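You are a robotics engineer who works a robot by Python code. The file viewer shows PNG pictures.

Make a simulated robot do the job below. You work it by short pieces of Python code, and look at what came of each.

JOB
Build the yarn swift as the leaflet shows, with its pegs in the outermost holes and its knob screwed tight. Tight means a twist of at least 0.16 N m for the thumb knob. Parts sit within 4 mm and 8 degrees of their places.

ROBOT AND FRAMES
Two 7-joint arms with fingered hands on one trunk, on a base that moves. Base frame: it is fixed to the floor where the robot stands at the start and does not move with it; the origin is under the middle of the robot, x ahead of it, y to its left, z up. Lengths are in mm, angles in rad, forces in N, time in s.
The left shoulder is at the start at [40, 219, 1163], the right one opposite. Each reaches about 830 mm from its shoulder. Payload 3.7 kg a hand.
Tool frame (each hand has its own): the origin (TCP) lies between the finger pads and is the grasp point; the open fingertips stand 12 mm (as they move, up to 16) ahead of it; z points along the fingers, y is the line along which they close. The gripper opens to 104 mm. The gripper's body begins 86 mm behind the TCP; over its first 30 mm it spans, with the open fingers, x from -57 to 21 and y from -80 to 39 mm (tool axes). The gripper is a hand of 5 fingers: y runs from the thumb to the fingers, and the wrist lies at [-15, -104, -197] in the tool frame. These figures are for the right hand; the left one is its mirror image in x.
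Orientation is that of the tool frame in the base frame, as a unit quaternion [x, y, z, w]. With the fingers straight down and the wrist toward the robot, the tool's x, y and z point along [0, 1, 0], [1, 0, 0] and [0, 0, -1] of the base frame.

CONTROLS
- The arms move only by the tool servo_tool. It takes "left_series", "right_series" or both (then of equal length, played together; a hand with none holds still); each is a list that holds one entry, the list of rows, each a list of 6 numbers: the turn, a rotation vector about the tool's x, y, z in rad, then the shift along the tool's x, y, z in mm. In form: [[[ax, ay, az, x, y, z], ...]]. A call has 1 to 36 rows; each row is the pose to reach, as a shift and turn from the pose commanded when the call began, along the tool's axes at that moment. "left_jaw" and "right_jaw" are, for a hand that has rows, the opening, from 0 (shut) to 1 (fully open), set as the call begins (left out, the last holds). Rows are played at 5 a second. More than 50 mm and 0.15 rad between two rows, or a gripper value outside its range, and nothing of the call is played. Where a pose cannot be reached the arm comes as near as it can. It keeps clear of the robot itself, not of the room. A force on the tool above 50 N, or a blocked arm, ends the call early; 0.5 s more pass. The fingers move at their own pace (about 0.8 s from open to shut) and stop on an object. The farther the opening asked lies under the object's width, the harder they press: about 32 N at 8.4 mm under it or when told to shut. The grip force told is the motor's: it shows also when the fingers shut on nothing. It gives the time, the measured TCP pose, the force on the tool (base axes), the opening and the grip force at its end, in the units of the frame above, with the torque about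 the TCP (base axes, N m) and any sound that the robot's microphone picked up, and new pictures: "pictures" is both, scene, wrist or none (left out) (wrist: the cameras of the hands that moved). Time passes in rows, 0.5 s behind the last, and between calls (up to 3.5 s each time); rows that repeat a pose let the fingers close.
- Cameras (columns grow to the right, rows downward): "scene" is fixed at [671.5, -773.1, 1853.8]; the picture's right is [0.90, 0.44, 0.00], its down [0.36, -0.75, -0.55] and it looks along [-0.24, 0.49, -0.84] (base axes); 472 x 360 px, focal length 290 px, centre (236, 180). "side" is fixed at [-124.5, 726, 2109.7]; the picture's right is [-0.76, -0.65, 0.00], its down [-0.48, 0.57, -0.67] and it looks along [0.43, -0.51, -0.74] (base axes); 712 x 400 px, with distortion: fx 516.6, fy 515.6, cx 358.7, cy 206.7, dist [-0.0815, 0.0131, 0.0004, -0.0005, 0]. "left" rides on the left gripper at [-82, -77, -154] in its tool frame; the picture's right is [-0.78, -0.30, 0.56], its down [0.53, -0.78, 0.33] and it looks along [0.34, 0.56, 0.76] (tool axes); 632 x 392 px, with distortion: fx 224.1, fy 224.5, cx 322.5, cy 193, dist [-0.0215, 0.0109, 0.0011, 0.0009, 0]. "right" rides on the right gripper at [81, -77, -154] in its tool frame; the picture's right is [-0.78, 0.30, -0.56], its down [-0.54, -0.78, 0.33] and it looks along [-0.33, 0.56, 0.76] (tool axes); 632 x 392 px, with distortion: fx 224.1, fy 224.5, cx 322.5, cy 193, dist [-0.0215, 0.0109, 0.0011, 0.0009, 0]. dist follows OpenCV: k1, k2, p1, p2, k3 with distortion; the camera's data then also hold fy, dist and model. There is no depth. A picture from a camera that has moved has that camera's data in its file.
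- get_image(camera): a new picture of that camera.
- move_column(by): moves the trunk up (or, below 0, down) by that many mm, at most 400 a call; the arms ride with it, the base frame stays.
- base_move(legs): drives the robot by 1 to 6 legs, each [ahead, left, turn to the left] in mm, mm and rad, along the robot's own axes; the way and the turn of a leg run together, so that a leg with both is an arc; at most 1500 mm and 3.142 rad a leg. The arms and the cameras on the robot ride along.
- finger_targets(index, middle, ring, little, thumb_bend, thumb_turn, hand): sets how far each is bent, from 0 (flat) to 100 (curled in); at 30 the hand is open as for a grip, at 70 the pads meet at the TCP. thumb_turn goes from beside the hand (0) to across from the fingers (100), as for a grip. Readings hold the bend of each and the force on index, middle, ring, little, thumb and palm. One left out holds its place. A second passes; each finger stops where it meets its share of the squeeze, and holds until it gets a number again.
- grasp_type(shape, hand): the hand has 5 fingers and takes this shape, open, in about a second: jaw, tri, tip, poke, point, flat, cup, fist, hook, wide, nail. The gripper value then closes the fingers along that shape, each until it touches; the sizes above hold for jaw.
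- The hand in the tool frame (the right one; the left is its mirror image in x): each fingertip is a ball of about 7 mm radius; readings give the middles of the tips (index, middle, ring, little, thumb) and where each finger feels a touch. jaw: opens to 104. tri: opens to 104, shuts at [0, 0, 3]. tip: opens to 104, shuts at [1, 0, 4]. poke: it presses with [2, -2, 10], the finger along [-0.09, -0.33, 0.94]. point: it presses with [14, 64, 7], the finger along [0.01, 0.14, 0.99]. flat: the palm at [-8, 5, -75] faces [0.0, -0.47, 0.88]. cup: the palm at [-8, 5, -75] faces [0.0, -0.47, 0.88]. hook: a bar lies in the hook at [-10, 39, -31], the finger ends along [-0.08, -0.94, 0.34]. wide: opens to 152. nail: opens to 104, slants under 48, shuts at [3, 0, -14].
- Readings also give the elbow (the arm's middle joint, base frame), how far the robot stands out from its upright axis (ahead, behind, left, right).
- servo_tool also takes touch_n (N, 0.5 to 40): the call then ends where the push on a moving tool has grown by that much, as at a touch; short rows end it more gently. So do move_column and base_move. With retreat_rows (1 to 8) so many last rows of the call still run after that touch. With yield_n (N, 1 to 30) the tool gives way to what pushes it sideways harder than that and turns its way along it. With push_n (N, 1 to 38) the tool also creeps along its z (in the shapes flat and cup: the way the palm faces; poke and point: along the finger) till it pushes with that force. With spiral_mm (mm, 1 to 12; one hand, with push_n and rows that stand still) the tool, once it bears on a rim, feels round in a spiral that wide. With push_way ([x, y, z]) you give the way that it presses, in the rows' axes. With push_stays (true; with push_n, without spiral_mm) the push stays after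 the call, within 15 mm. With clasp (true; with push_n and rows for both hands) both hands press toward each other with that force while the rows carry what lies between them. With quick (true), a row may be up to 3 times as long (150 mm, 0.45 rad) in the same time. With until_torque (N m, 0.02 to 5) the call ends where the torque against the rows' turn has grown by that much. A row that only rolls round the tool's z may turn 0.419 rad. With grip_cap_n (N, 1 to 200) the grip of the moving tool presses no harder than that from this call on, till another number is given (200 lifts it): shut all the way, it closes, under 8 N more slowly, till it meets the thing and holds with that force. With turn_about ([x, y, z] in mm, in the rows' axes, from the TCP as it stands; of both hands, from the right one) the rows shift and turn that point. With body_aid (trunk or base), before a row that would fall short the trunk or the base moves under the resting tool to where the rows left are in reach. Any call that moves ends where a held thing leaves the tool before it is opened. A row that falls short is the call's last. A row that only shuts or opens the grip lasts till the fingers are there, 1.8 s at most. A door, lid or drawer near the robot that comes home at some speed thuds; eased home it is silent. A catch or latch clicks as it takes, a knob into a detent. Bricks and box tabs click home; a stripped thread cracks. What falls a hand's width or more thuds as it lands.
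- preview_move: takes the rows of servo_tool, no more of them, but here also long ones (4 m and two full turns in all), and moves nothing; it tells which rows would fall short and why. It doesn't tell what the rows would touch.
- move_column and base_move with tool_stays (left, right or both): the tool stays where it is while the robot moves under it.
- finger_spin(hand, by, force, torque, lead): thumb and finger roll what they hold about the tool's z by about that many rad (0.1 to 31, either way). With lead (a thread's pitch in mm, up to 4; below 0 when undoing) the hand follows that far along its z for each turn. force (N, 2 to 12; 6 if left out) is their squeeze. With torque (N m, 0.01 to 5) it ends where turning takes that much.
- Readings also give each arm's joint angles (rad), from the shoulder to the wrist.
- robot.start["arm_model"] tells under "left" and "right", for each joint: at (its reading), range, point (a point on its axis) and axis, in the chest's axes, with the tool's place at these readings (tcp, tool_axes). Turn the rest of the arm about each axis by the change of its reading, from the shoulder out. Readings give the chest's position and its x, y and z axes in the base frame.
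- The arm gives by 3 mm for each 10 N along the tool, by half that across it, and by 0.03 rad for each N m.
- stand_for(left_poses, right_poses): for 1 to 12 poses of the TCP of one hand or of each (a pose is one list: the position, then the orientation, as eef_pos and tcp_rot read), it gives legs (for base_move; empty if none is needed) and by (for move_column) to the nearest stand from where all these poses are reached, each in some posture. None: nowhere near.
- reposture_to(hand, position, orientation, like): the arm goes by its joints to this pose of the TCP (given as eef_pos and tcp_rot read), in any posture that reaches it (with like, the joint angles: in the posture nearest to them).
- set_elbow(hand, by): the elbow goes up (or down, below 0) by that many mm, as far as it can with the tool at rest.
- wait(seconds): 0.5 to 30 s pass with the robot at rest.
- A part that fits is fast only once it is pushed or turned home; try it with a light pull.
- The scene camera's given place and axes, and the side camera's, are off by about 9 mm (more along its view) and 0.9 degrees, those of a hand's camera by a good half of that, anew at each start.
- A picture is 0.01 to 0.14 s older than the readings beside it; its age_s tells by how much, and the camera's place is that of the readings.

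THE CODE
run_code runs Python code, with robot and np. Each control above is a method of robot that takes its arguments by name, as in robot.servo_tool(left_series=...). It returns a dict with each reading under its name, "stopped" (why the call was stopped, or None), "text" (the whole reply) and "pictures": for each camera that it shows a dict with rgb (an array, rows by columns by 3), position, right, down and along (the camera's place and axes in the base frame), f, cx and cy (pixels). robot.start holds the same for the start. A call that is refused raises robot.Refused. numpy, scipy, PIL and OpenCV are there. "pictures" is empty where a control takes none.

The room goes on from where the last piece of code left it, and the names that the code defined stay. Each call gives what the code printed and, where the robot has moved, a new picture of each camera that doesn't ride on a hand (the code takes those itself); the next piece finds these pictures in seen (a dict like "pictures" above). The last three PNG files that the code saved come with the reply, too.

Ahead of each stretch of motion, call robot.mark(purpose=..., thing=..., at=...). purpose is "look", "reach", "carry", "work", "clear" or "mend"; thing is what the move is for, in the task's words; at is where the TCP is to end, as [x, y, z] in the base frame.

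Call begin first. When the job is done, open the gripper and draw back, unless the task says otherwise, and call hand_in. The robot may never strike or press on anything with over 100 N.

Request:
begin()

```text
The code runs in /workdir/runs/start0.
clock: 0.0
left_eef_pos: [422.9, -52.1, 1180.0]
left_tcp_rot: [0.708, 0.707, -0.001, 0.0]
left_contact_force: [0.3, -0.7, 0.2]
left_moment: [0.02, 0.0, 0.01]
left_width: 103.6
left_finger_force: 0.0
left_shape: jaw
left_bend: [30.0, 30.0, 30.0, 30.0, 30.0, 97.0]
left_finger forces: [0.1, 0.0, 0.0, 0.2, 0.0, 0.1]
left_fingertips: [[-6.0, 57.8, 2.6], [11.4, 58.6, 4.0], [28.6, 60.1, 0.4], [43.3, 57.2, -19.3], [0.1, -59.1, 1.8]]
left_joint angles: [1.909, 0.122, -1.208, 1.695, 1.292, -1.916, 1.471]
left_elbow: [339.0, 236.6, 1274.0]
right_eef_pos: [296.0, -393.4, 1140.3]
right_tcp_rot: [0.707, 0.707, -0.001, 0.0]
right_contact_force: [0.7, -0.5, 0.2]
right_moment: [0.02, 0.01, -0.01]
right_width: 103.6
right_finger_force: 0.0
right_shape: jaw
right_bend: [30.0, 30.0, 30.0, 30.0, 30.0, 97.0]
right_finger forces: [0.0, 0.0, 0.0, 0.0, 0.0, 0.1]
right_fingertips: [[5.3, 57.7, 3.2], [-11.3, 58.5, 3.6], [-28.6, 59.3, -0.4], [-43.3, 56.8, -18.2], [-0.2, -58.8, 1.7]]
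right_joint angles: [-0.363, 1.403, 1.264, 2.258, 1.66, -1.82, 0.543]
right_elbow: [30.3, -538.0, 1128.4]
trunk travel left (down, up): [-400.0, 71.0]
robot x, y, heading: [-4.5, -2.0, -0.005]
stands out: [500.0, 344.0, 296.0, 604.0]
chest position: [1.6, -2.7, 1161.9]
chest axes: [[1.0, 0.0, -0.0011], [0.0, 1.0, 0.0021], [0.0011, -0.0021, 1.0]]
at 0 s; pictures: scene, side
```

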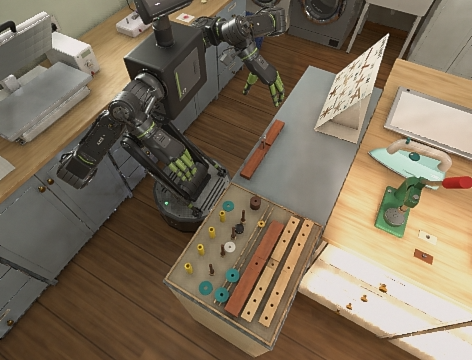

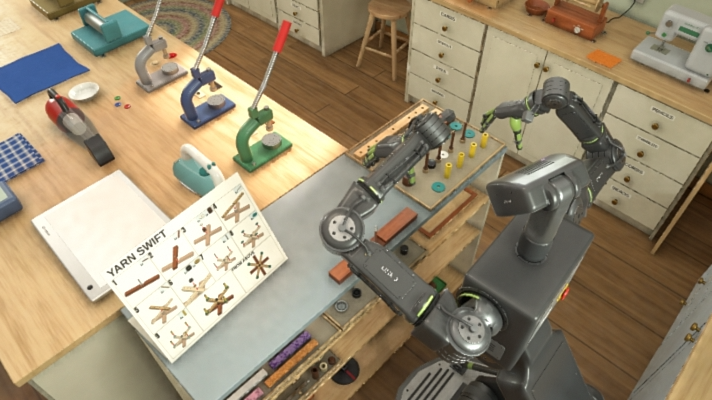

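```python
from PIL import Image
import numpy as np, cv2, os
print(robot.start.keys())
print(robot.start['arm_model'])
def save(im, name, sc=1, box=None):
    a = im['rgb'] if isinstance(im, dict) else im
    a = np.asarray(a).astype(np.uint8)
    I = Image.fromarray(a)
    if box: I = I.crop(box)
    I = I.resize((int(I.width*sc), int(I.height*sc)), Image.LANCZOS)
    I.save(name)
P={}
for c in ['left','right','scene','side']:
    r = robot.get_image(camera=c)
    P[c]=r['pictures'][c]
    print(c, {k:v for k,v in P[c].items() if k!='rgb'})
save(P['left'],'l.png',2); save(P['right'],'r.png',2); save(P['side'],'s.png',5,(90,160,310,370))
```

```text
dict_keys(['stopped', 'text', 'clock', 'left_eef_pos', 'left_tcp_rot', 'left_contact_force', 'left_moment', 'left_width', 'left_finger_force', 'left_shape', 'left_bend', 'left_finger forces', 'left_fingertips', 'left_joint angles', 'left_elbow', 'right_eef_pos', 'right_tcp_rot', 'right_contact_force', 'right_moment', 'right_width', 'right_finger_force', 'right_shape', 'right_bend', 'right_finger forces', 'right_fingertips', 'right_joint angles', 'right_elbow', 'trunk travel left (down, up)', 'robot x, y, heading', 'stands out', 'chest position', 'chest axes', 'pictures', 'arm_model'])
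{'left': {'at': [1.91026, 0.12147, -1.20812, 1.69524, 1.29224, -1.91602, 1.47044], 'range': [[-1.15192, 2.96706], [-0.40143, 2.56563], [-2.56563, 2.56563], [0.03491, 2.51327], [-2.86234, 2.86234], [-2.00713, 2.00713], [-3.00197, 3.00197]], 'point': [[38.8, 153.1, 0.3], [38.8, 221.6, 0.2], [127.8, 233.2, 31.7], [335.3, 241.7, 112.7], [341.9, 154.2, 151.2], [316.4, -32.0, 216.9], [349.6, -32.1, 173.0]], 'axis': [[0.0, -1.0, 0.0021], [-0.334, 0.002, 0.9426], [-0.9356, -0.1219, -0.3312], [0.3528, -0.354, -0.8662], [0.1278, 0.9352, -0.3302], [-0.7942, -0.1029, -0.5989], [-0.6022, 0.0023, 0.7983]], 'slides': [False, False, False, False, False, False, False], 'tcp': [421.0, -47.6, 19.7], 'tool_axes': [[-0.0008, 1.0, -0.0034], [1.0, 0.0008, 0.0005], [0.0005, -0.0034, -1.0]]}, 'right': {'at': [-0.36338, 1.40255, 1.26379, 2.25776, 1.65911, -1.81951, 0.54262], 'range': [[-1.15192, 2.96706], [-0.40143, 2.56563], [-2.56563, 2.56563], [0.03491, 2.51327], [-2.86234, 2.86234], [-2.00713, 2.00713], [-3.00197, 3.00197]], 'point': [[38.8, -148.1, 0.9], [38.8, -216.7, 1.1], [33.1, -310.5, -13.6], [32.2, -532.6, -32.5], [87.3, -502.7, 40.1], [189.5, -402.5, 178.4], [222.7, -402.6, 134.5]], 'axis': [[0.0, -1.0, 0.0021], [-0.9351, 0.0008, 0.3545], [-0.0594, -0.9862, -0.1544], [-0.7857, -0.0493, 0.6166], [0.5137, 0.5034, 0.6948], [0.4125, -0.855, 0.3144], [0.6027, -0.0027, -0.798]], 'slides': [False, False, False, False, False, False, False], 'tcp': [294.2, -388.2, -18.8], 'tool_axes': [[-0.0005, 1.0, -0.0038], [1.0, 0.0005, 0.0011], [0.0011, -0.0038, -1.0]]}}
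left {'position': array([ 346.5, -135. , 1334.6]), 'right': array([-0.2977, -0.7755, -0.5567]), 'down': array([-0.7772,  0.5356, -0.3304]), 'along': array([ 0.5544,  0.3344, -0.7622]), 'f': 224.1, 'cx': 322.5, 'cy': 193.0, 'fy': 224.5, 'dist': array([-0.0215,  0.0109,  0.0011,  0.0009,  0.    ]), 'model': 'radial', 'age_s': 0.077}
right {'position': array([ 221.6, -312.7, 1296.5]), 'right': array([ 0.2971, -0.7767,  0.5554]), 'down': array([-0.777 , -0.5347, -0.3323]), 'along': array([ 0.5551, -0.3328, -0.7624]), 'f': 224.1, 'cx': 322.5, 'cy': 193.0, 'fy': 224.5, 'dist': array([-0.0215,  0.0109,  0.0011,  0.0009,  0.    ]), 'model': 'radial', 'age_s': 0.09}
scene {'position': array([ 671.5, -773.1, 1853.8]), 'right': array([0.8998, 0.4363, 0.    ]), 'down': array([ 0.3645, -0.7518, -0.5495]), 'along': array([-0.2397,  0.4944, -0.8355]), 'f': 289.8, 'cx': 236.0, 'cy': 180.0, 'age_s': 0.085}
side {'position': array([-124.5,  726. , 2109.7]), 'right': array([-0.7601, -0.6498,  0.    ]), 'down': array([-0.4838,  0.5658, -0.6677]), 'along': array([ 0.4339, -0.5075, -0.7445]), 'f': 516.6, 'cx': 358.7, 'cy': 206.7, 'fy': 515.6, 'dist': array([-0.0815,  0.0131,  0.0004, -0.0005,  0.    ]), 'model': 'radial', 'age_s': 0.083}
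at 0 s; pictures: l.png, r.png, s.png
```

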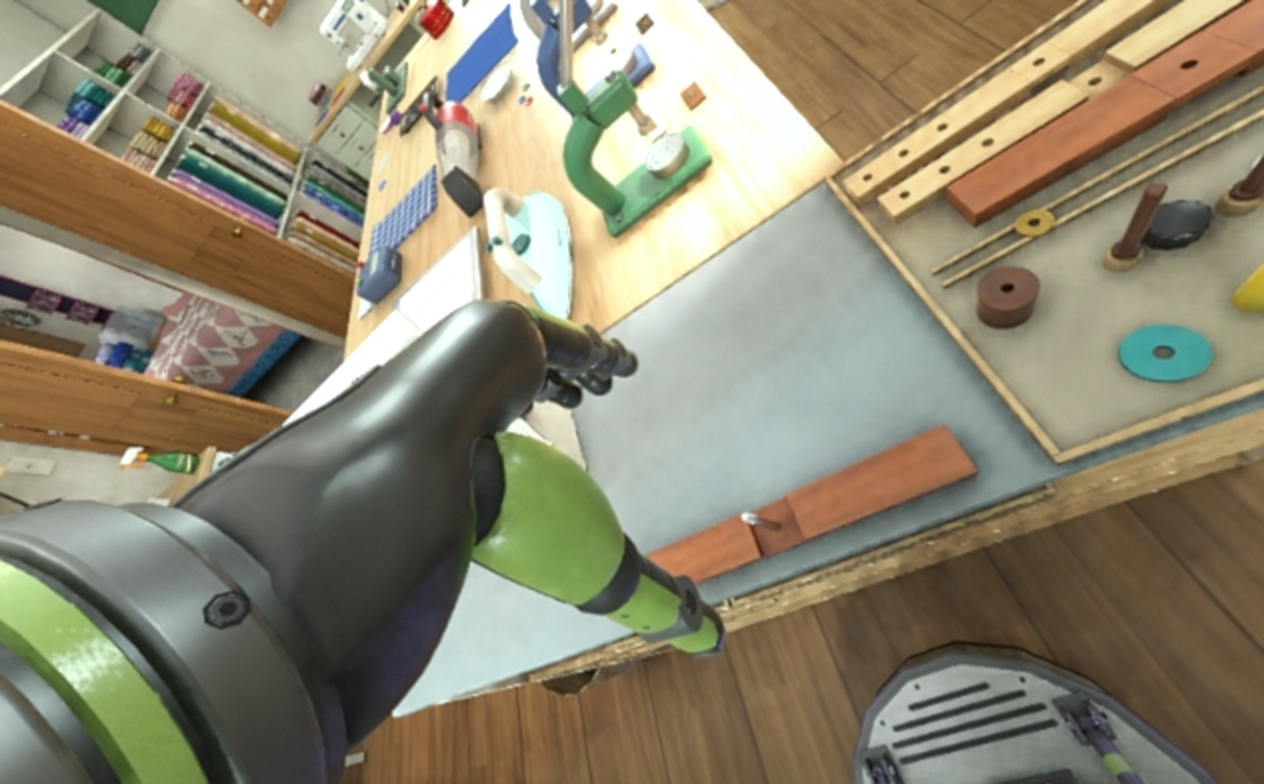

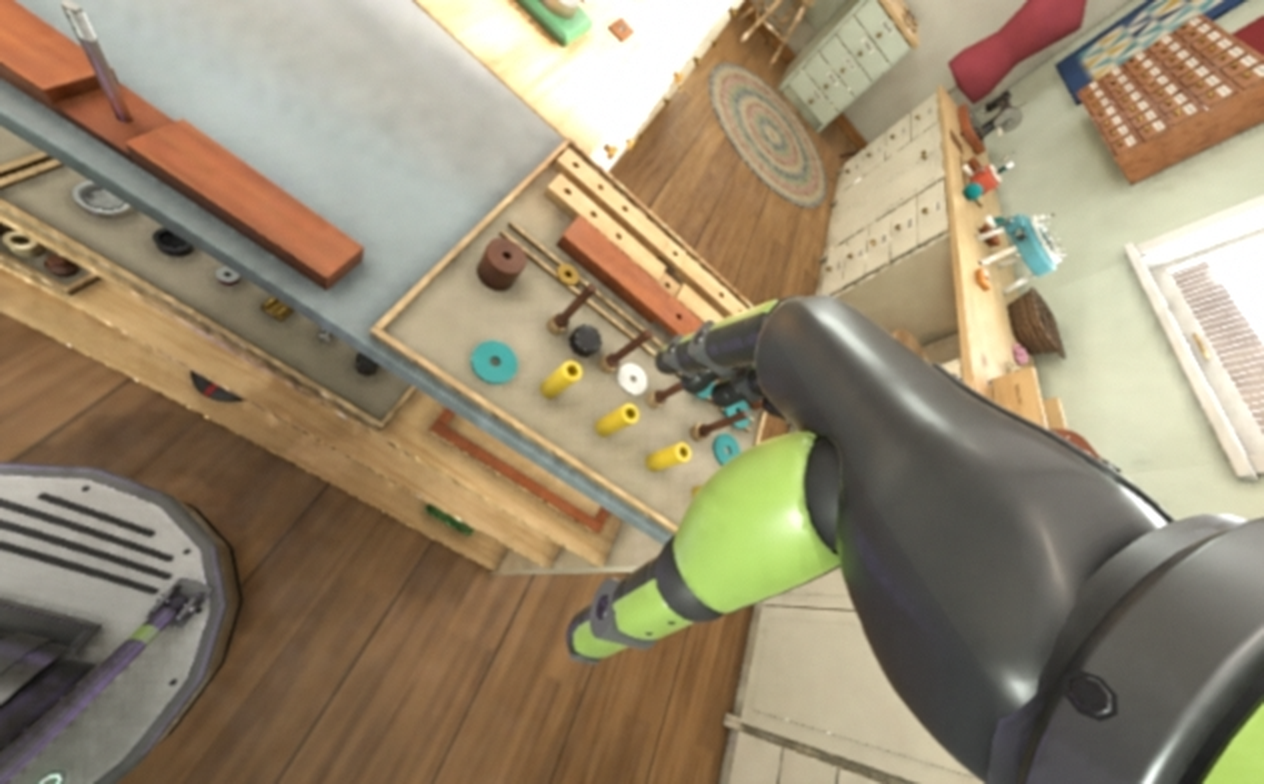

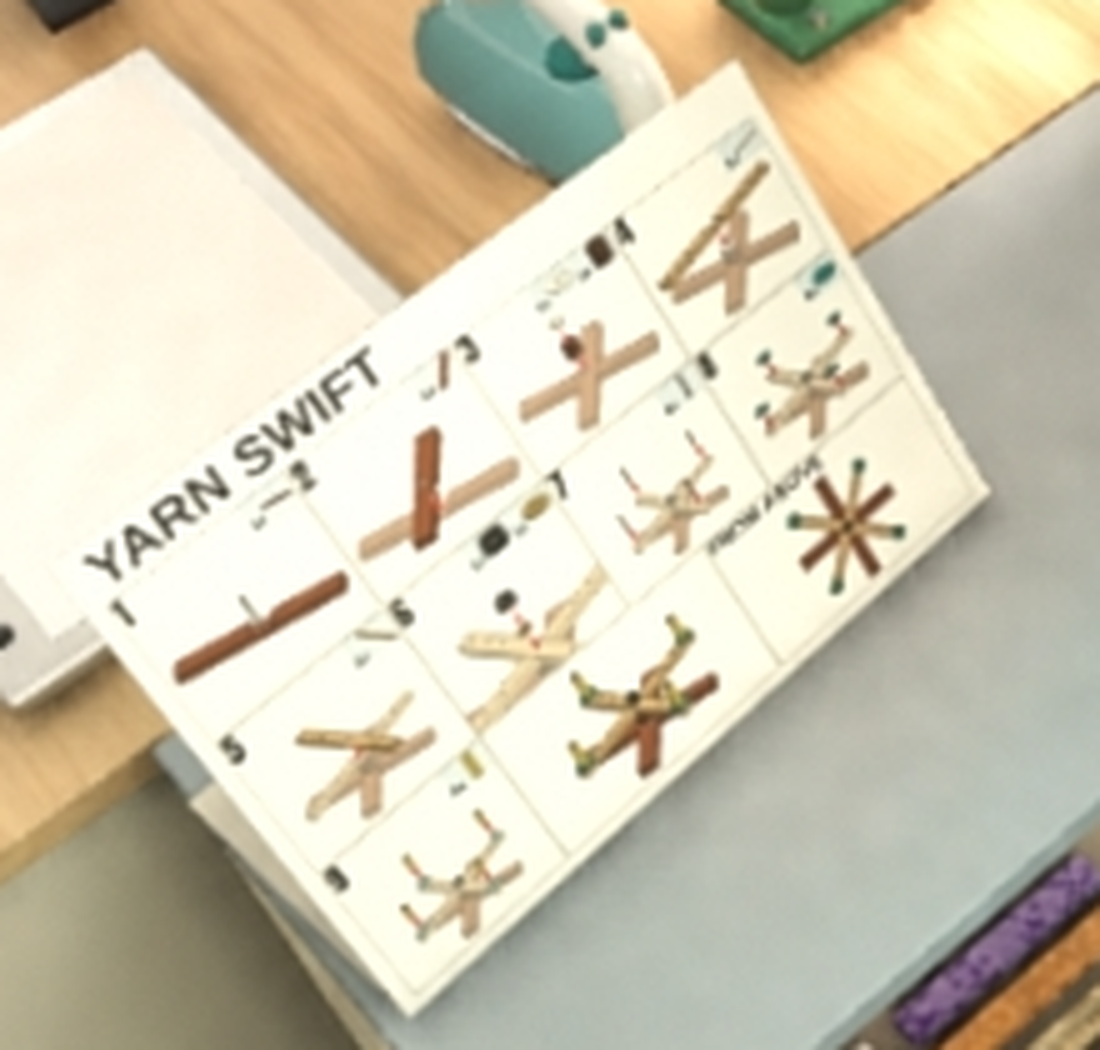

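```python
S=np.asarray(P['side']['rgb']).astype(np.uint8)
src=np.float32([[90+48/5,160+555/5],[90+738/5,160+60/5],[90+992/5,160+492/5],[90+410/5,160+1015/5]])-0.5
dst=np.float32([[0,0],[1500,0],[1500,1050],[0,1050]])
H=cv2.getPerspectiveTransform(src,dst)
W=cv2.warpPerspective(S,H,(1500,1050),flags=cv2.INTER_LANCZOS4)
Image.fromarray(W).save('leaf.png')
save(P['scene'],'sc.png',6,(155,170,335,350))
save(P['right'],'r.png',6,(180,60,400,280))
```

```text
at 0 s; pictures: leaf.png, sc.png, r.png
```

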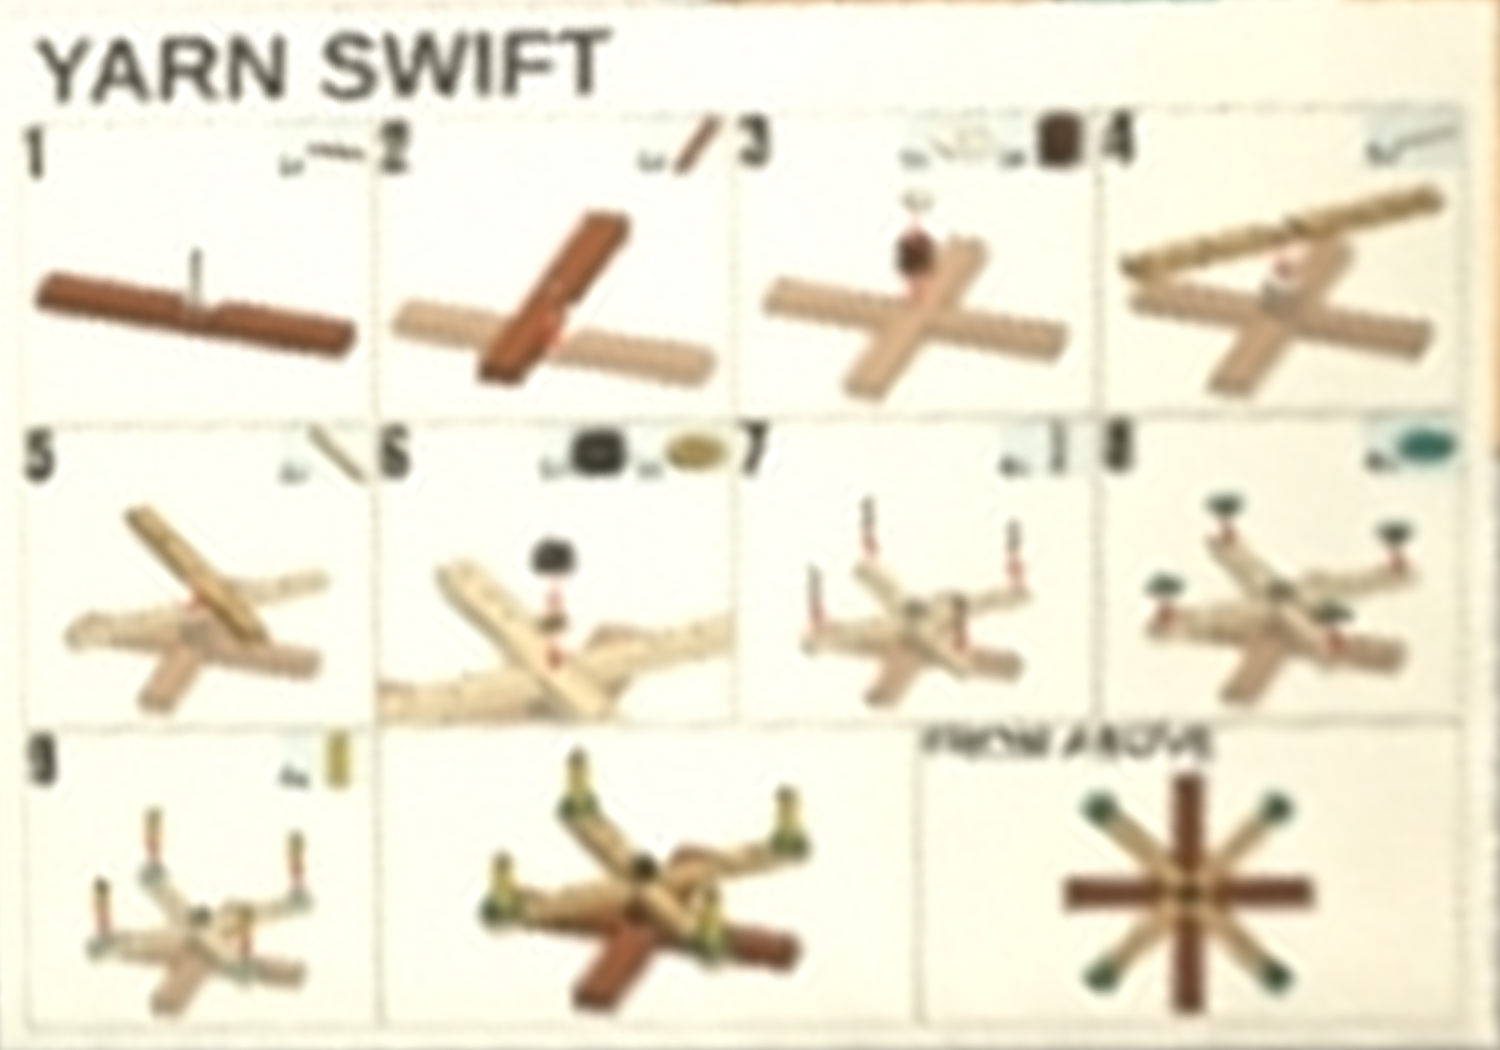

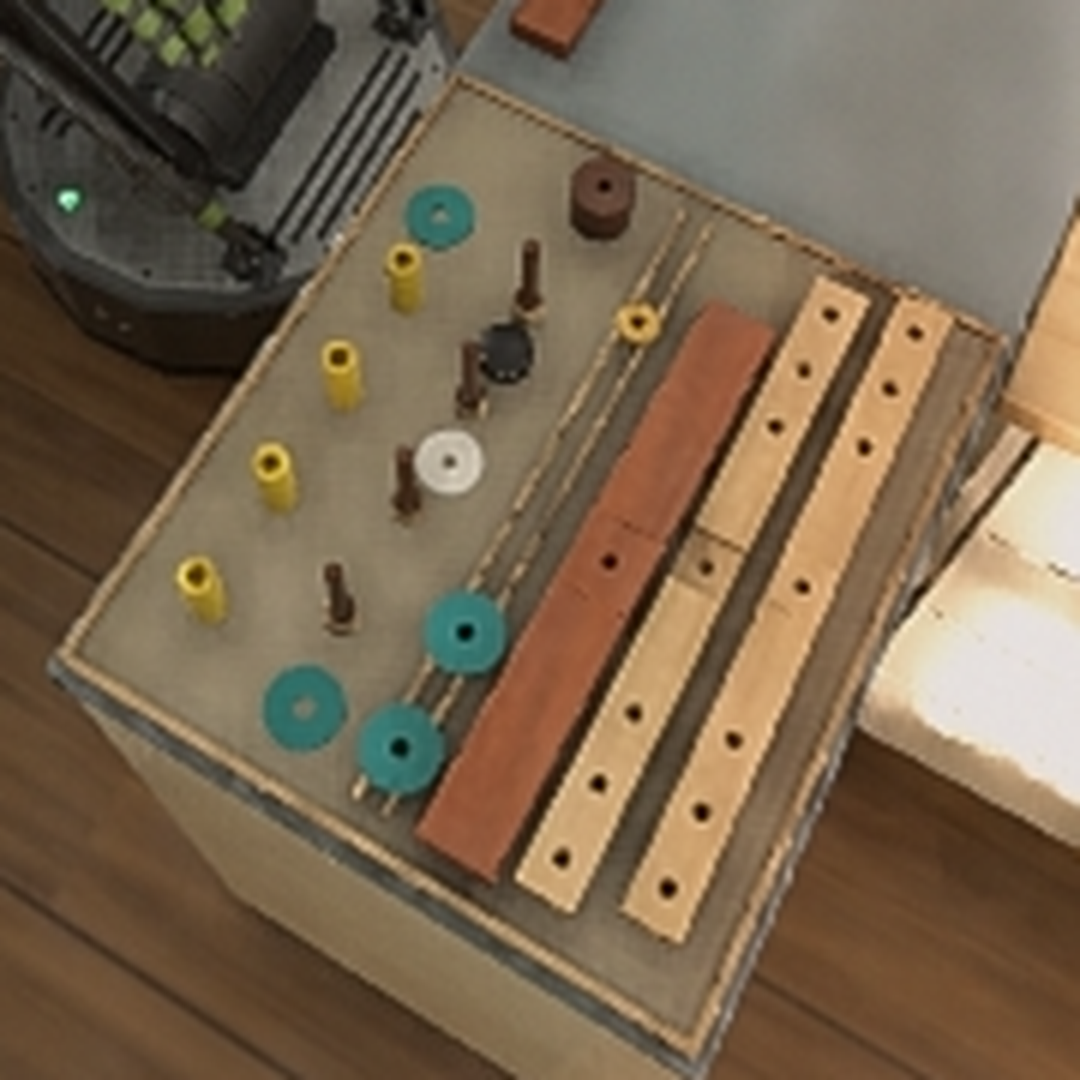

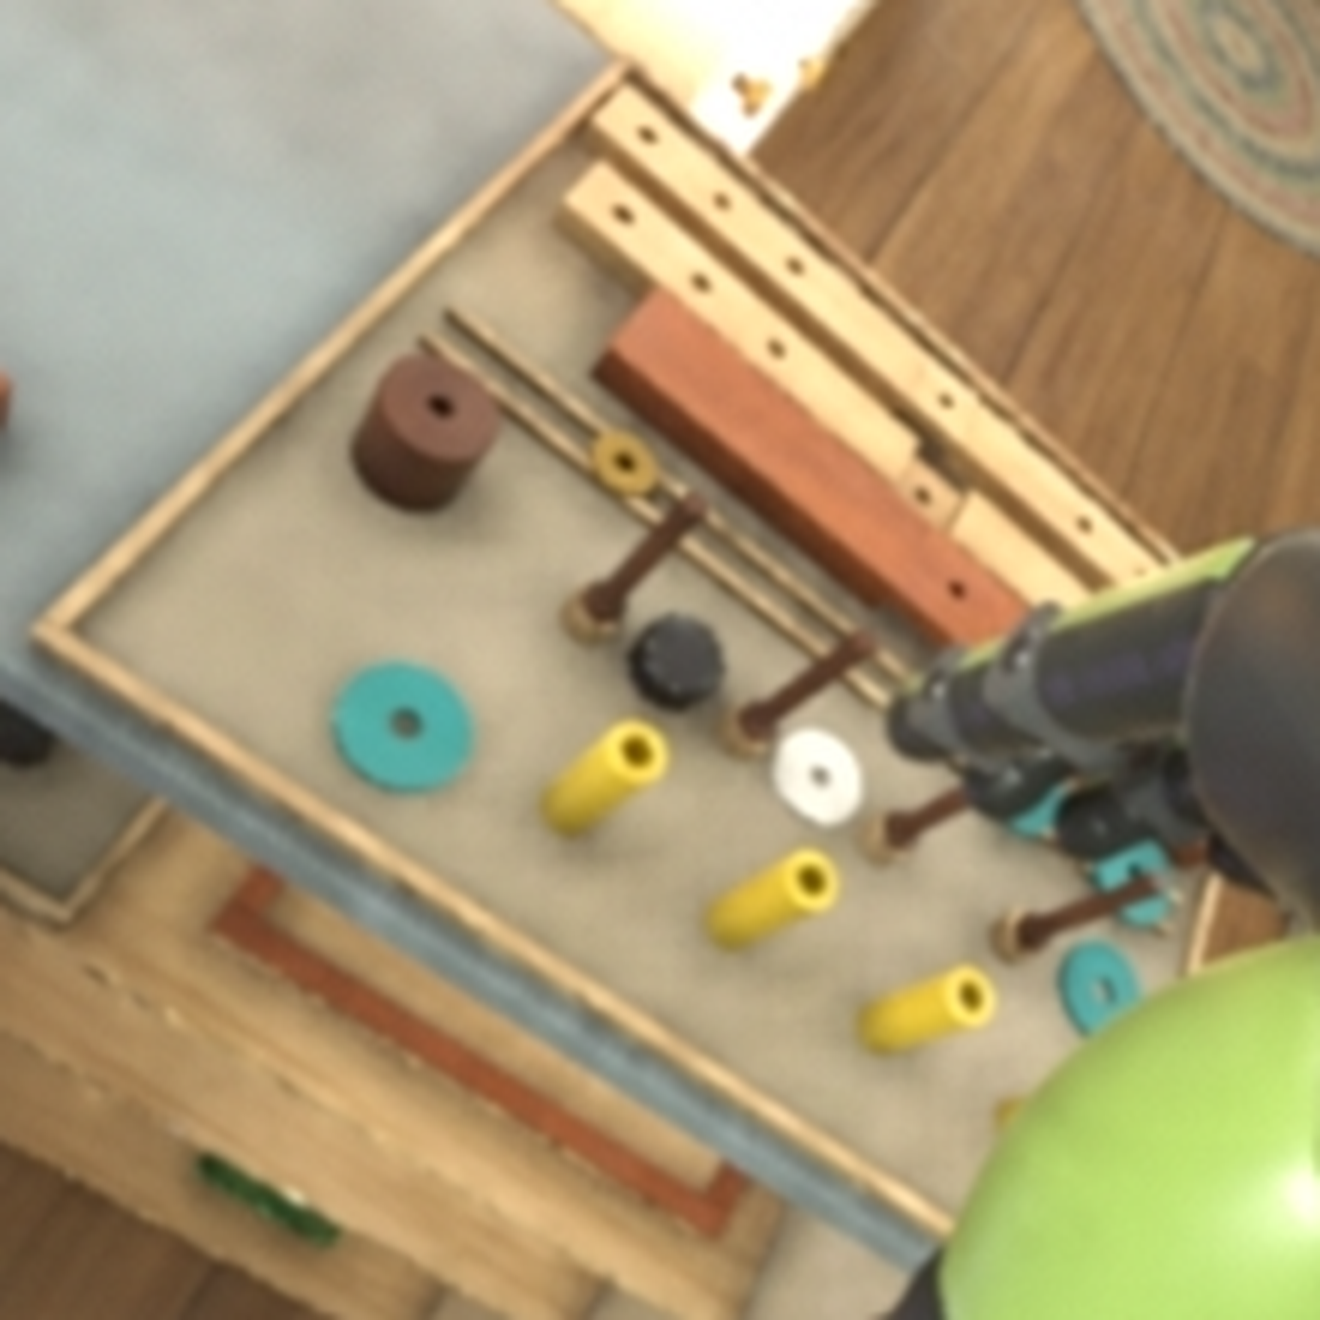

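```python
from scipy.spatial.transform import Rotation as Rot
from scipy.optimize import least_squares
from PIL import ImageDraw
def K(c): return np.array([[c['f'],0,c['cx']],[0,c.get('fy',c['f']),c['cy']],[0,0,1.]])
def D(c): return np.array(c.get('dist',np.zeros(5)),float)
def RC(c): return np.array([c['right'],c['down'],c['along']],float)
def proj(c,X):
    X=np.atleast_2d(np.array(X,float))
    Y=(X-np.array(c['position']))@RC(c).T
    x=Y[:,0]/Y[:,2]; y=Y[:,1]/Y[:,2]; k=D(c); r2=x*x+y*y
    f=1+k[0]*r2+k[1]*r2*r2+k[4]*r2**3
    xd=x*f+2*k[2]*x*y+k[3]*(r2+2*x*x); yd=y*f+k[2]*(r2+2*y*y)+2*k[3]*x*y
    return np.c_[c['f']*xd+c['cx'], c.get('fy',c['f'])*yd+c['cy']]
def ray(c,uv):
    p=cv2.undistortPointsIter(np.array([[uv]],float),K(c),D(c),None,None,(3,50,1e-9))[0,0]
    d=RC(c).T@np.array([p[0],p[1],1.]); return np.array(c['position'],float),d/np.linalg.norm(d)
def onz(c,uv,z):
    o,d=ray(c,uv); return o+d*(z-o[2])/d[2]
def tri(obs):
    A=np.zeros((3,3));b=np.zeros(3)
    for c,uv in obs:
        o,d=ray(c,uv); M=np.eye(3)-np.outer(d,d); A+=M;b+=M@o
    X=np.linalg.solve(A,b)
    return X,[np.round(proj(c,X)[0]-uv,1) for c,uv in obs]
def zoom(c,name,box,sc=6,step=10,pts=None):
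    a=np.asarray(c['rgb']).astype(np.uint8)
    box=[int(b) for b in box]
    I=Image.fromarray(a).crop(box).resize(((box[2]-box[0])*sc,(box[3]-box[1])*sc),Image.BICUBIC)
    d=ImageDraw.Draw(I)
    for u in range((box[0]//step+1)*step,box[2],step):
        d.line([((u-box[0])*sc,0),((u-box[0])*sc,8)],fill=(255,0,0)); d.text(((u-box[0])*sc+2,8),str(u),fill=(255,0,0))
    for v in range((box[1]//step+1)*step,box[3],step):
        d.line([(0,(v-box[1])*sc),(8,(v-box[1])*sc)],fill=(255,0,0)); d.text((10,(v-box[1])*sc-4),str(v),fill=(255,0,0))
    if pts is not None:
        for u,v in pts:
            x=(u-box[0])*sc;y=(v-box[1])*sc
            d.ellipse([x-1.5,y-1.5,x+1.5,y+1.5],fill=(255,0,255))
    I.save(name)
np.set_printoptions(suppress=True,precision=2,linewidth=160)
L,R_,SC,SD=P['left'],P['right'],P['scene'],P['side']
def sc6(x,y): return (155+x/6,170+y/6)
def r6(x,y): return (180+x/6,60+y/6)
def h2(x,y): return (x/2,y/2)
F={'spacer':[(L,h2(1008,288)),(R_,r6(441,405)),(SC,sc6(604,186))],
'disc1':[(L,h2(1163,352)),(R_,r6(405,724)),(SC,sc6(440,215))],
'brass':[(L,h2(1034,222)),(R_,r6(625,462)),(SC,sc6(637,323))],
'bar2h':[(L,h2(1188,65)),(R_,r6(957,590)),(SC,sc6(609,561))],
'armAh':[(L,h2(1095,81)),(R_,r6(923,496)),(SC,sc6(706,567))],
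'armBh':[(L,h2(1039,62)),(R_,r6(946,401)),(SC,sc6(802,586))],
'armA1':[(L,h2(900,195)),(R_,r6(623,214)),(SC,sc6(830,314))],
'armB1':[(L,h2(868,178)),(R_,r6(647,134)),(SC,sc6(914,332))],
'peg1top':[(L,h2(1157,189)),(R_,r6(696,503)),(SC,sc6(531,246))],
'sl1':[(R_,r6(637,749)),(SC,sc6(403,258))],
'white':[(R_,r6(820,776)),(SC,sc6(449,461))],
'spintop':[(L,h2(746,517)),(R_,h2(70,8))],
'spinbase':[(L,h2(779,526)),(R_,h2(124,118))],
}
for k,v in F.items():
    print(k,*tri(v), tri(v[:2])[0])
zoom(L,'l.png',(310,190,510,310),7)
zoom(R_,'r.png',(0,0,200,160),7)
zoom(SC,'sc.png',(225,105,305,190),12)
```

```text
spacer [ 513.95 -282.51  939.6 ] [array([ 2. , -1.6]), array([-1.8, -0.1]), array([0.4, 0.1])] [ 518.08 -283.24  933.97]
disc1 [ 427.83 -327.45  907.57] [array([ 5., -1.]), array([-1.9, -0.1]), array([0.9, 0.2])] [ 433.3  -329.43  897.05]
brass [ 564.61 -342.71  912.27] [array([ 2.6, -1.9]), array([-1.6,  0.3]), array([ 0.7, -0.1])] [ 570.06 -343.86  906.27]
bar2h [ 607.28 -481.94  921.33] [array([ 4.4, -4. ]), array([-1.8,  0.6]), array([ 0.9, -0.1])] [ 612.94 -484.61  916.17]
armAh [ 654.65 -457.83  907.87] [array([ 2.4, -3. ]), array([-1.6,  0.6]), array([ 0.7, -0.1])] [ 658.62 -459.08  904.71]
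armBh [ 704.55 -447.65  915.46] [array([ 1.6, -3. ]), array([-1.6,  0.7]), array([ 0.4, -0.1])] [ 706.9  -448.09  913.96]
armA1 [ 664.99 -290.63  917.9 ] [array([ 2.2, -1.7]), array([-1.7, -0.2]), array([ 0.7, -0. ])] [ 675.33 -291.79  908.46]
armB1 [ 711.16 -281.11  918.15] [array([ 0.3, -1.9]), array([-1.4,  0.5]), array([ 0.1, -0. ])] [ 711.95 -281.07  917.62]
peg1top [ 501.52 -360.05  986.49] [array([ 4.4, -3. ]), array([-2.2,  0.2]), array([0.6, 0.1])] [ 506.4  -361.99  980.76]
sl1 [ 432.96 -387.63  963.51] [array([0.2, 0.5]), array([ 0.3, -0.1])] [ 432.96 -387.63  963.51]
white [ 501.01 -466.05  910.07] [array([0.2, 0.7]), array([ 0.4, -0.2])] [ 501.01 -466.05  910.07]
spintop [438.93 -22.19 983.78] [array([-0.1,  0.3]), array([0.6, 0.2])] [438.93 -22.19 983.78]
spinbase [438.67 -23.26 906.68] [array([-0.,  0.]), array([0.1, 0. ])] [438.67 -23.26 906.68]
at 0 s; pictures: l.png, r.png, sc.png
```

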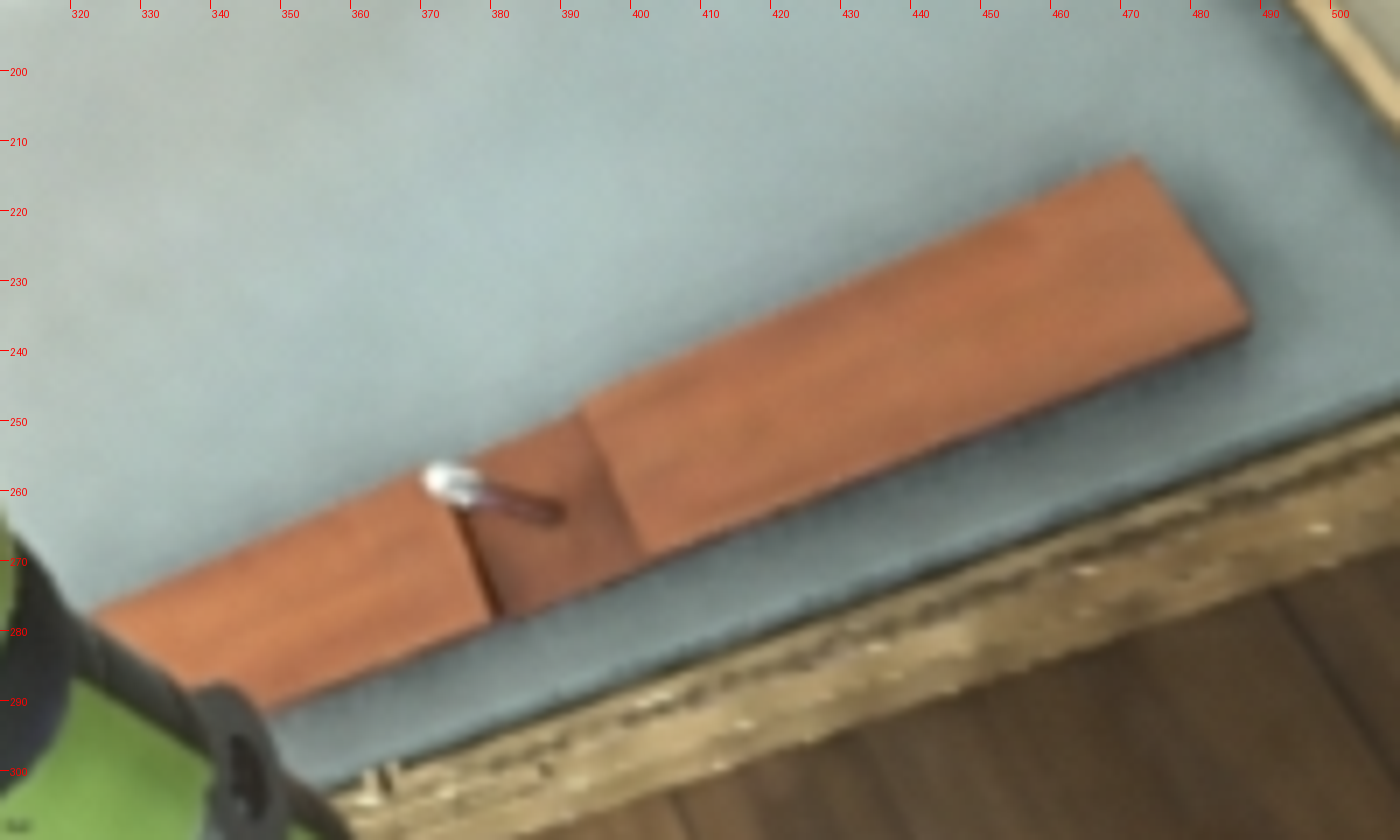

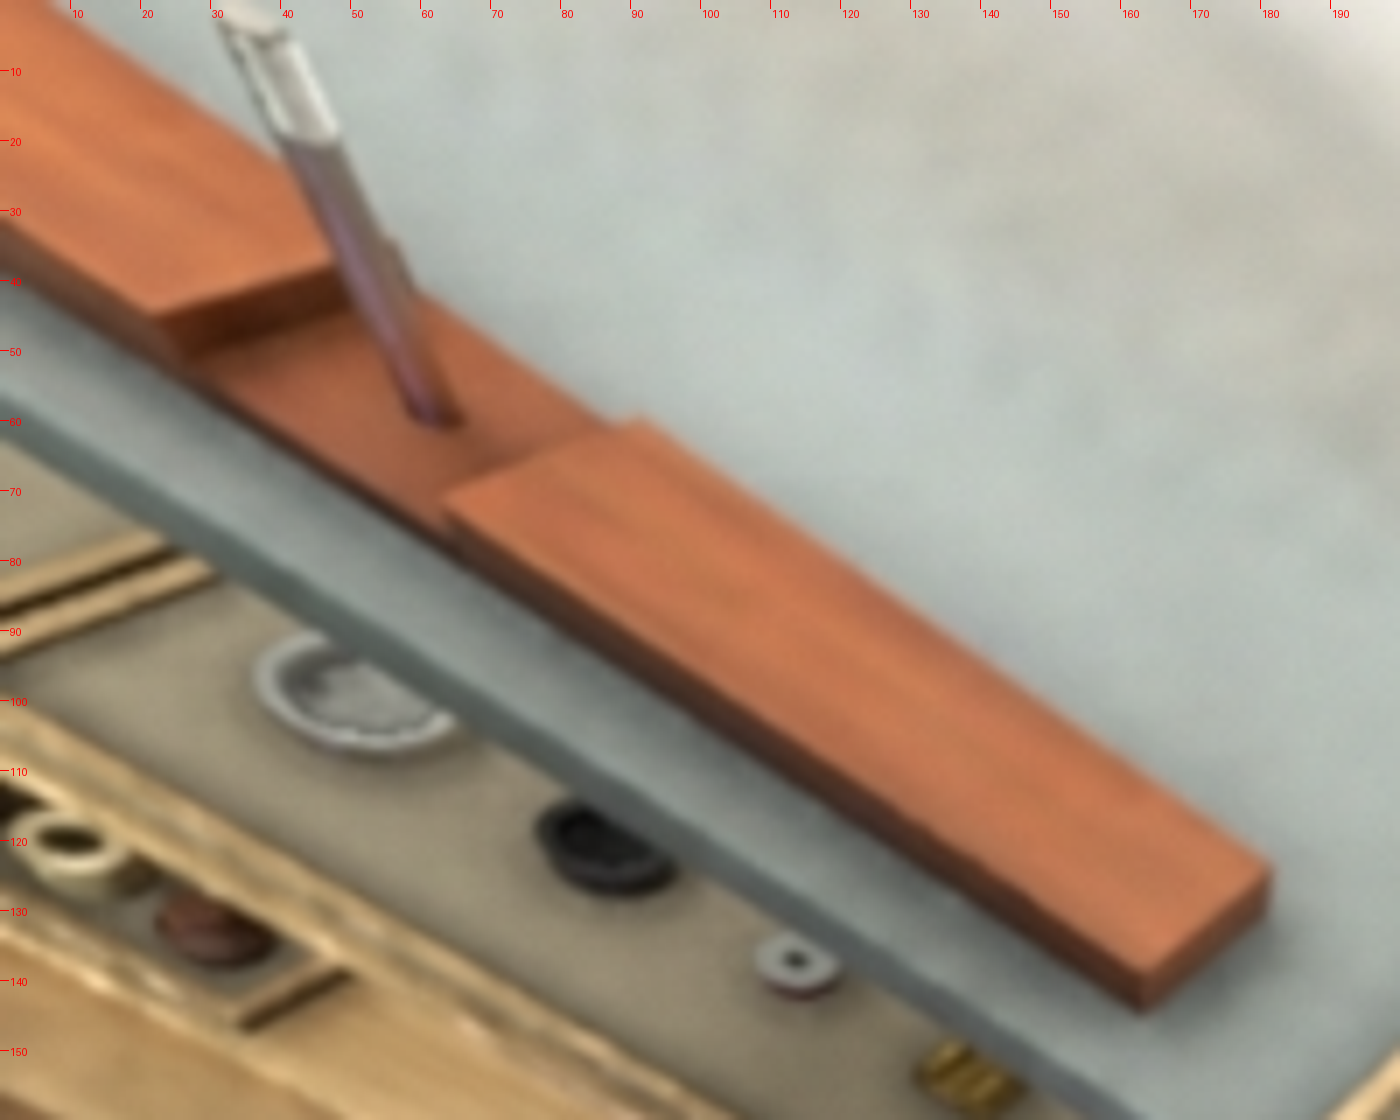

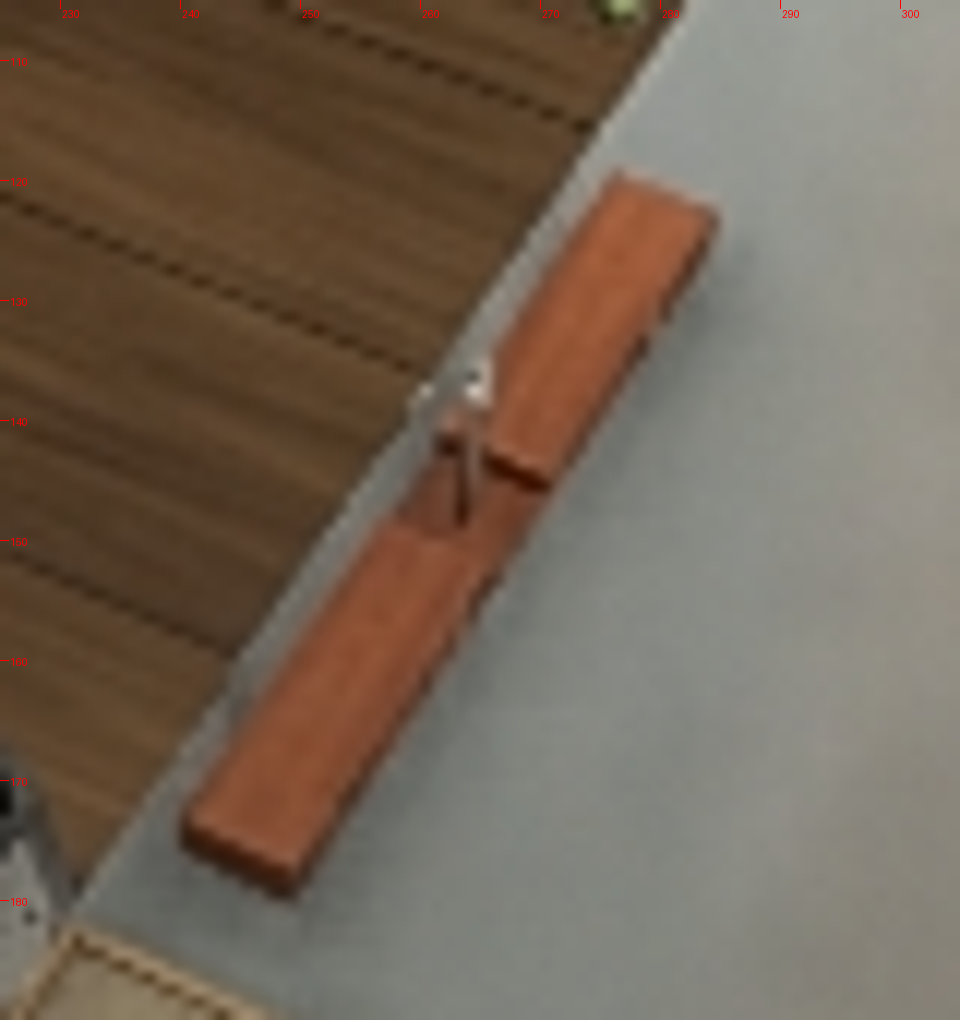

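```python
import copy
def readings(r,h): return np.array(r[h+'_eef_pos'],float), Rot.from_quat(r[h+'_tcp_rot']).as_matrix()
VIEW={}  # name -> (camname, picture)
for c in P: VIEW[c+'0']=(c,P[c])
CORR={c:np.zeros(6) for c in ['left','right','scene','side']}
def corr(c,p):
    # correction in the camera's own frame: rotvec(3), shift(3)
    Rw=RC(c).T
    Rn=Rw@Rot.from_rotvec(p[:3]).as_matrix()
    o=dict(c); o['position']=np.array(c['position'])+Rw@p[3:]
    o['right'],o['down'],o['along']=Rn[:,0],Rn[:,1],Rn[:,2]
    return o
def V(n): return corr(VIEW[n][1],CORR[VIEW[n][0]])
OBS={}
nm={id(L):'left0',id(R_):'right0',id(SC):'scene0',id(SD):'side0'}
for k,v in F.items():
    OBS[k]=[(nm[id(c)],uv) for c,uv in v]
def lz(x,y): return (310+x/7,190+y/7)
def rz(x,y): return (x/7,y/7)
def sz(x,y): return (225+x/12,105+y/12)
OBS['b1_far']=[('left0',lz(1136,153)),('right0',rz(1274,868)),('scene0',sz(298,874))]
OBS['b1_near']=[('left0',lz(1253,316)),('right0',rz(1142,968)),('scene0',sz(181,822))]
OBS['b1_n1']=[('left0',lz(582,406)),('right0',rz(640,415))]
OBS['b1_n2']=[('left0',lz(647,551)),('right0',rz(441,495))]
OBS['b1_n3']=[('left0',lz(494,616)),('right0',rz(150,319))]
OBS['spinbase']=[('left0',lz(555,515)),('right0',rz(436,415))]
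OBS['spintop']=[('left0',lz(440,478)),('scene0',sz(482,367))]
OBS['trayNL']=[('left0',h2(1057,461)),('right0',r6(35,630)),('scene0',sc6(455,72))]
OBS['trayFL']=[('left0',h2(829,178)),('right0',r6(628,60)),('scene0',sc6(1006,339))]
PT={}
def BA(keys=None,verbose=True,extra=None):
    keys=keys or [k for k in OBS if len(OBS[k])>=2]
    cams=['left','right','scene','side']
    x0=np.concatenate([CORR[c] for c in cams]+[tri([(V(n),uv) for n,uv in OBS[k]])[0] for k in keys])
    sig={'left':[.005]*3+[3]*3,'right':[.005]*3+[3]*3,'scene':[.009]*3+[5,5,9],'side':[.009]*3+[5,5,9]}
    def res(x):
        cp={c:x[6*i:6*i+6] for i,c in enumerate(cams)}
        vv={n:corr(VIEW[n][1],cp[VIEW[n][0]]) for n in set(n for k in keys for n,_ in OBS[k])}
        out=[cp[c]/sig[c] for c in cams]
        pts={k:x[24+3*j:27+3*j] for j,k in enumerate(keys)}
        for k in keys:
            for n,uv in OBS[k]:
                out.append((proj(vv[n],pts[k])[0]-uv)/0.4)
        if extra: out.append(np.array(extra(pts,cp)))
        return np.concatenate(out)
    s=least_squares(res,x0,x_scale='jac',loss='soft_l1',f_scale=2)
    for i,c in enumerate(cams): CORR[c]=s.x[6*i:6*i+6]
    for j,k in enumerate(keys):
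        PT[k]=s.x[24+3*j:27+3*j]
        if verbose: print(k,PT[k],[ (n,np.round(proj(V(n),PT[k])[0]-uv,1).tolist()) for n,uv in OBS[k]])
    for c in cams: print(c,np.degrees(CORR[c][:3]),CORR[c][3:])
BA()
def top(c,z,box,name,sc=2,grid=50):
    # box: xmin,xmax,ymin,ymax ; picture up=+x, left=+y
    xs=np.arange(box[1],box[0],-1/sc); ys=np.arange(box[3],box[2],-1/sc)
    X,Y=np.meshgrid(xs,ys,indexing='ij')
    uv=proj(c,np.c_[X.ravel(),Y.ravel(),np.full(X.size,z)]).reshape(X.shape+(2,)).astype(np.float32)-0.5
    W=cv2.remap(np.asarray(c['rgb']).astype(np.uint8),uv[...,0],uv[...,1],cv2.INTER_CUBIC)
    if name:
        I=Image.fromarray(W); d=ImageDraw.Draw(I)
        for x in range(int(np.ceil(box[0]/grid)*grid),int(box[1]),grid):
            for y in range(int(np.ceil(box[2]/grid)*grid),int(box[3]),grid):
                px,py=(box[3]-y)*sc,(box[1]-x)*sc
                d.line([(px-3,py),(px+3,py)],fill=(255,0,0));d.line([(px,py-3),(px,py+3)],fill=(255,0,0))
            d.text((2,(box[1]-x)*sc-5),str(x),fill=(255,0,0))
        for y in range(int(np.ceil(box[2]/grid)*grid),int(box[3]),grid): d.text(((box[3]-y)*sc-8,2),str(y),fill=(255,0,0))
        I.save(name)
    return W
top(V('scene0'),900,(330,900,-720,600),'t1.png',1.2)
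top(V('side0'),900,(330,900,-720,600),'t2.png',1.2)
```

```text
spacer [ 518.32 -285.18  932.2 ] [('left0', [-0.1, -0.1]), ('right0', [0.0, 0.1]), ('scene0', [-0.2, -0.0])]
disc1 [ 431.37 -330.51  899.51] [('left0', [0.0, 0.0]), ('right0', [-0.0, -0.1]), ('scene0', [0.0, 0.1])]
brass [ 569.88 -345.84  905.37] [('left0', [0.1, 0.1]), ('right0', [0.1, -0.0]), ('scene0', [0.2, -0.0])]
bar2h [ 612.12 -486.02  916.36] [('left0', [0.1, -0.0]), ('right0', [-0.2, -0.1]), ('scene0', [0.2, 0.0])]
armAh [ 659.66 -461.87  903.1 ] [('left0', [-0.0, 0.0]), ('right0', [0.0, 0.0]), ('scene0', [0.0, -0.0])]
armBh [ 709.79 -451.59  910.92] [('left0', [-0.1, -0.1]), ('right0', [-0.0, 0.1]), ('scene0', [-0.1, -0.0])]
armA1 [ 672.43 -292.99  910.32] [('left0', [1.0, 0.2]), ('right0', [-0.3, -0.6]), ('scene0', [0.8, 0.2])]
armB1 [ 717.53 -283.5   911.88] [('left0', [-0.1, -0.1]), ('right0', [-0.0, 0.1]), ('scene0', [0.0, -0.1])]
peg1top [ 505.51 -363.67  980.85] [('left0', [-0.1, -0.1]), ('right0', [-0.1, 0.1]), ('scene0', [-0.2, -0.0])]
sl1 [ 437.84 -388.65  951.7 ] [('right0', [0.0, 0.0]), ('scene0', [0.0, -0.0])]
white [ 506.2  -467.95  898.76] [('right0', [0.0, 0.1]), ('scene0', [0.1, -0.0])]
spintop [441.52 -20.26 977.61] [('left0', [0.0, 0.0]), ('scene0', [0.1, -0.0])]
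spinbase [439.94 -21.18 899.58] [('left0', [0.0, -0.2]), ('right0', [-0.1, 0.1])]
b1_far [ 452.75 -188.92  908.22] [('left0', [-0.1, 0.1]), ('right0', [0.1, -0.1]), ('scene0', [-0.2, 0.1])]
b1_near [ 409.83 -186.33  910.66] [('left0', [-0.2, 0.1]), ('right0', [0.2, 0.1]), ('scene0', [-0.2, -0.4])]
b1_n1 [460.23 -44.13 910.04] [('left0', [0.1, -0.6]), ('right0', [-0.3, 0.1])]
b1_n2 [419.77 -41.13 909.52] [('left0', [-0.0, 0.0]), ('right0', [0.0, -0.0])]
b1_n3 [421.22   4.63 907.36] [('left0', [-0.1, 0.4]), ('right0', [0.2, -0.1])]
trayNL [ 394.71 -233.79  900.39] [('left0', [0.1, -0.0]), ('right0', [-0.2, -0.1]), ('scene0', [0.3, 0.3])]
trayFL [ 766.12 -259.14  898.99] [('left0', [-1.0, 0.0]), ('right0', [0.4, 0.2]), ('scene0', [-0.8, 0.1])]
left [ 0.08  0.07 -0.15] [-2.02 -0.82 -4.64]
right [-0.15 -0.04  0.06] [-2.16  0.94  2.61]
scene [-0.32  0.16 -0.09] [1.97 2.48 4.4 ]
side [-0. -0. -0.] [0. 0. 0.]
at 0 s; pictures: t1.png, t2.png
```

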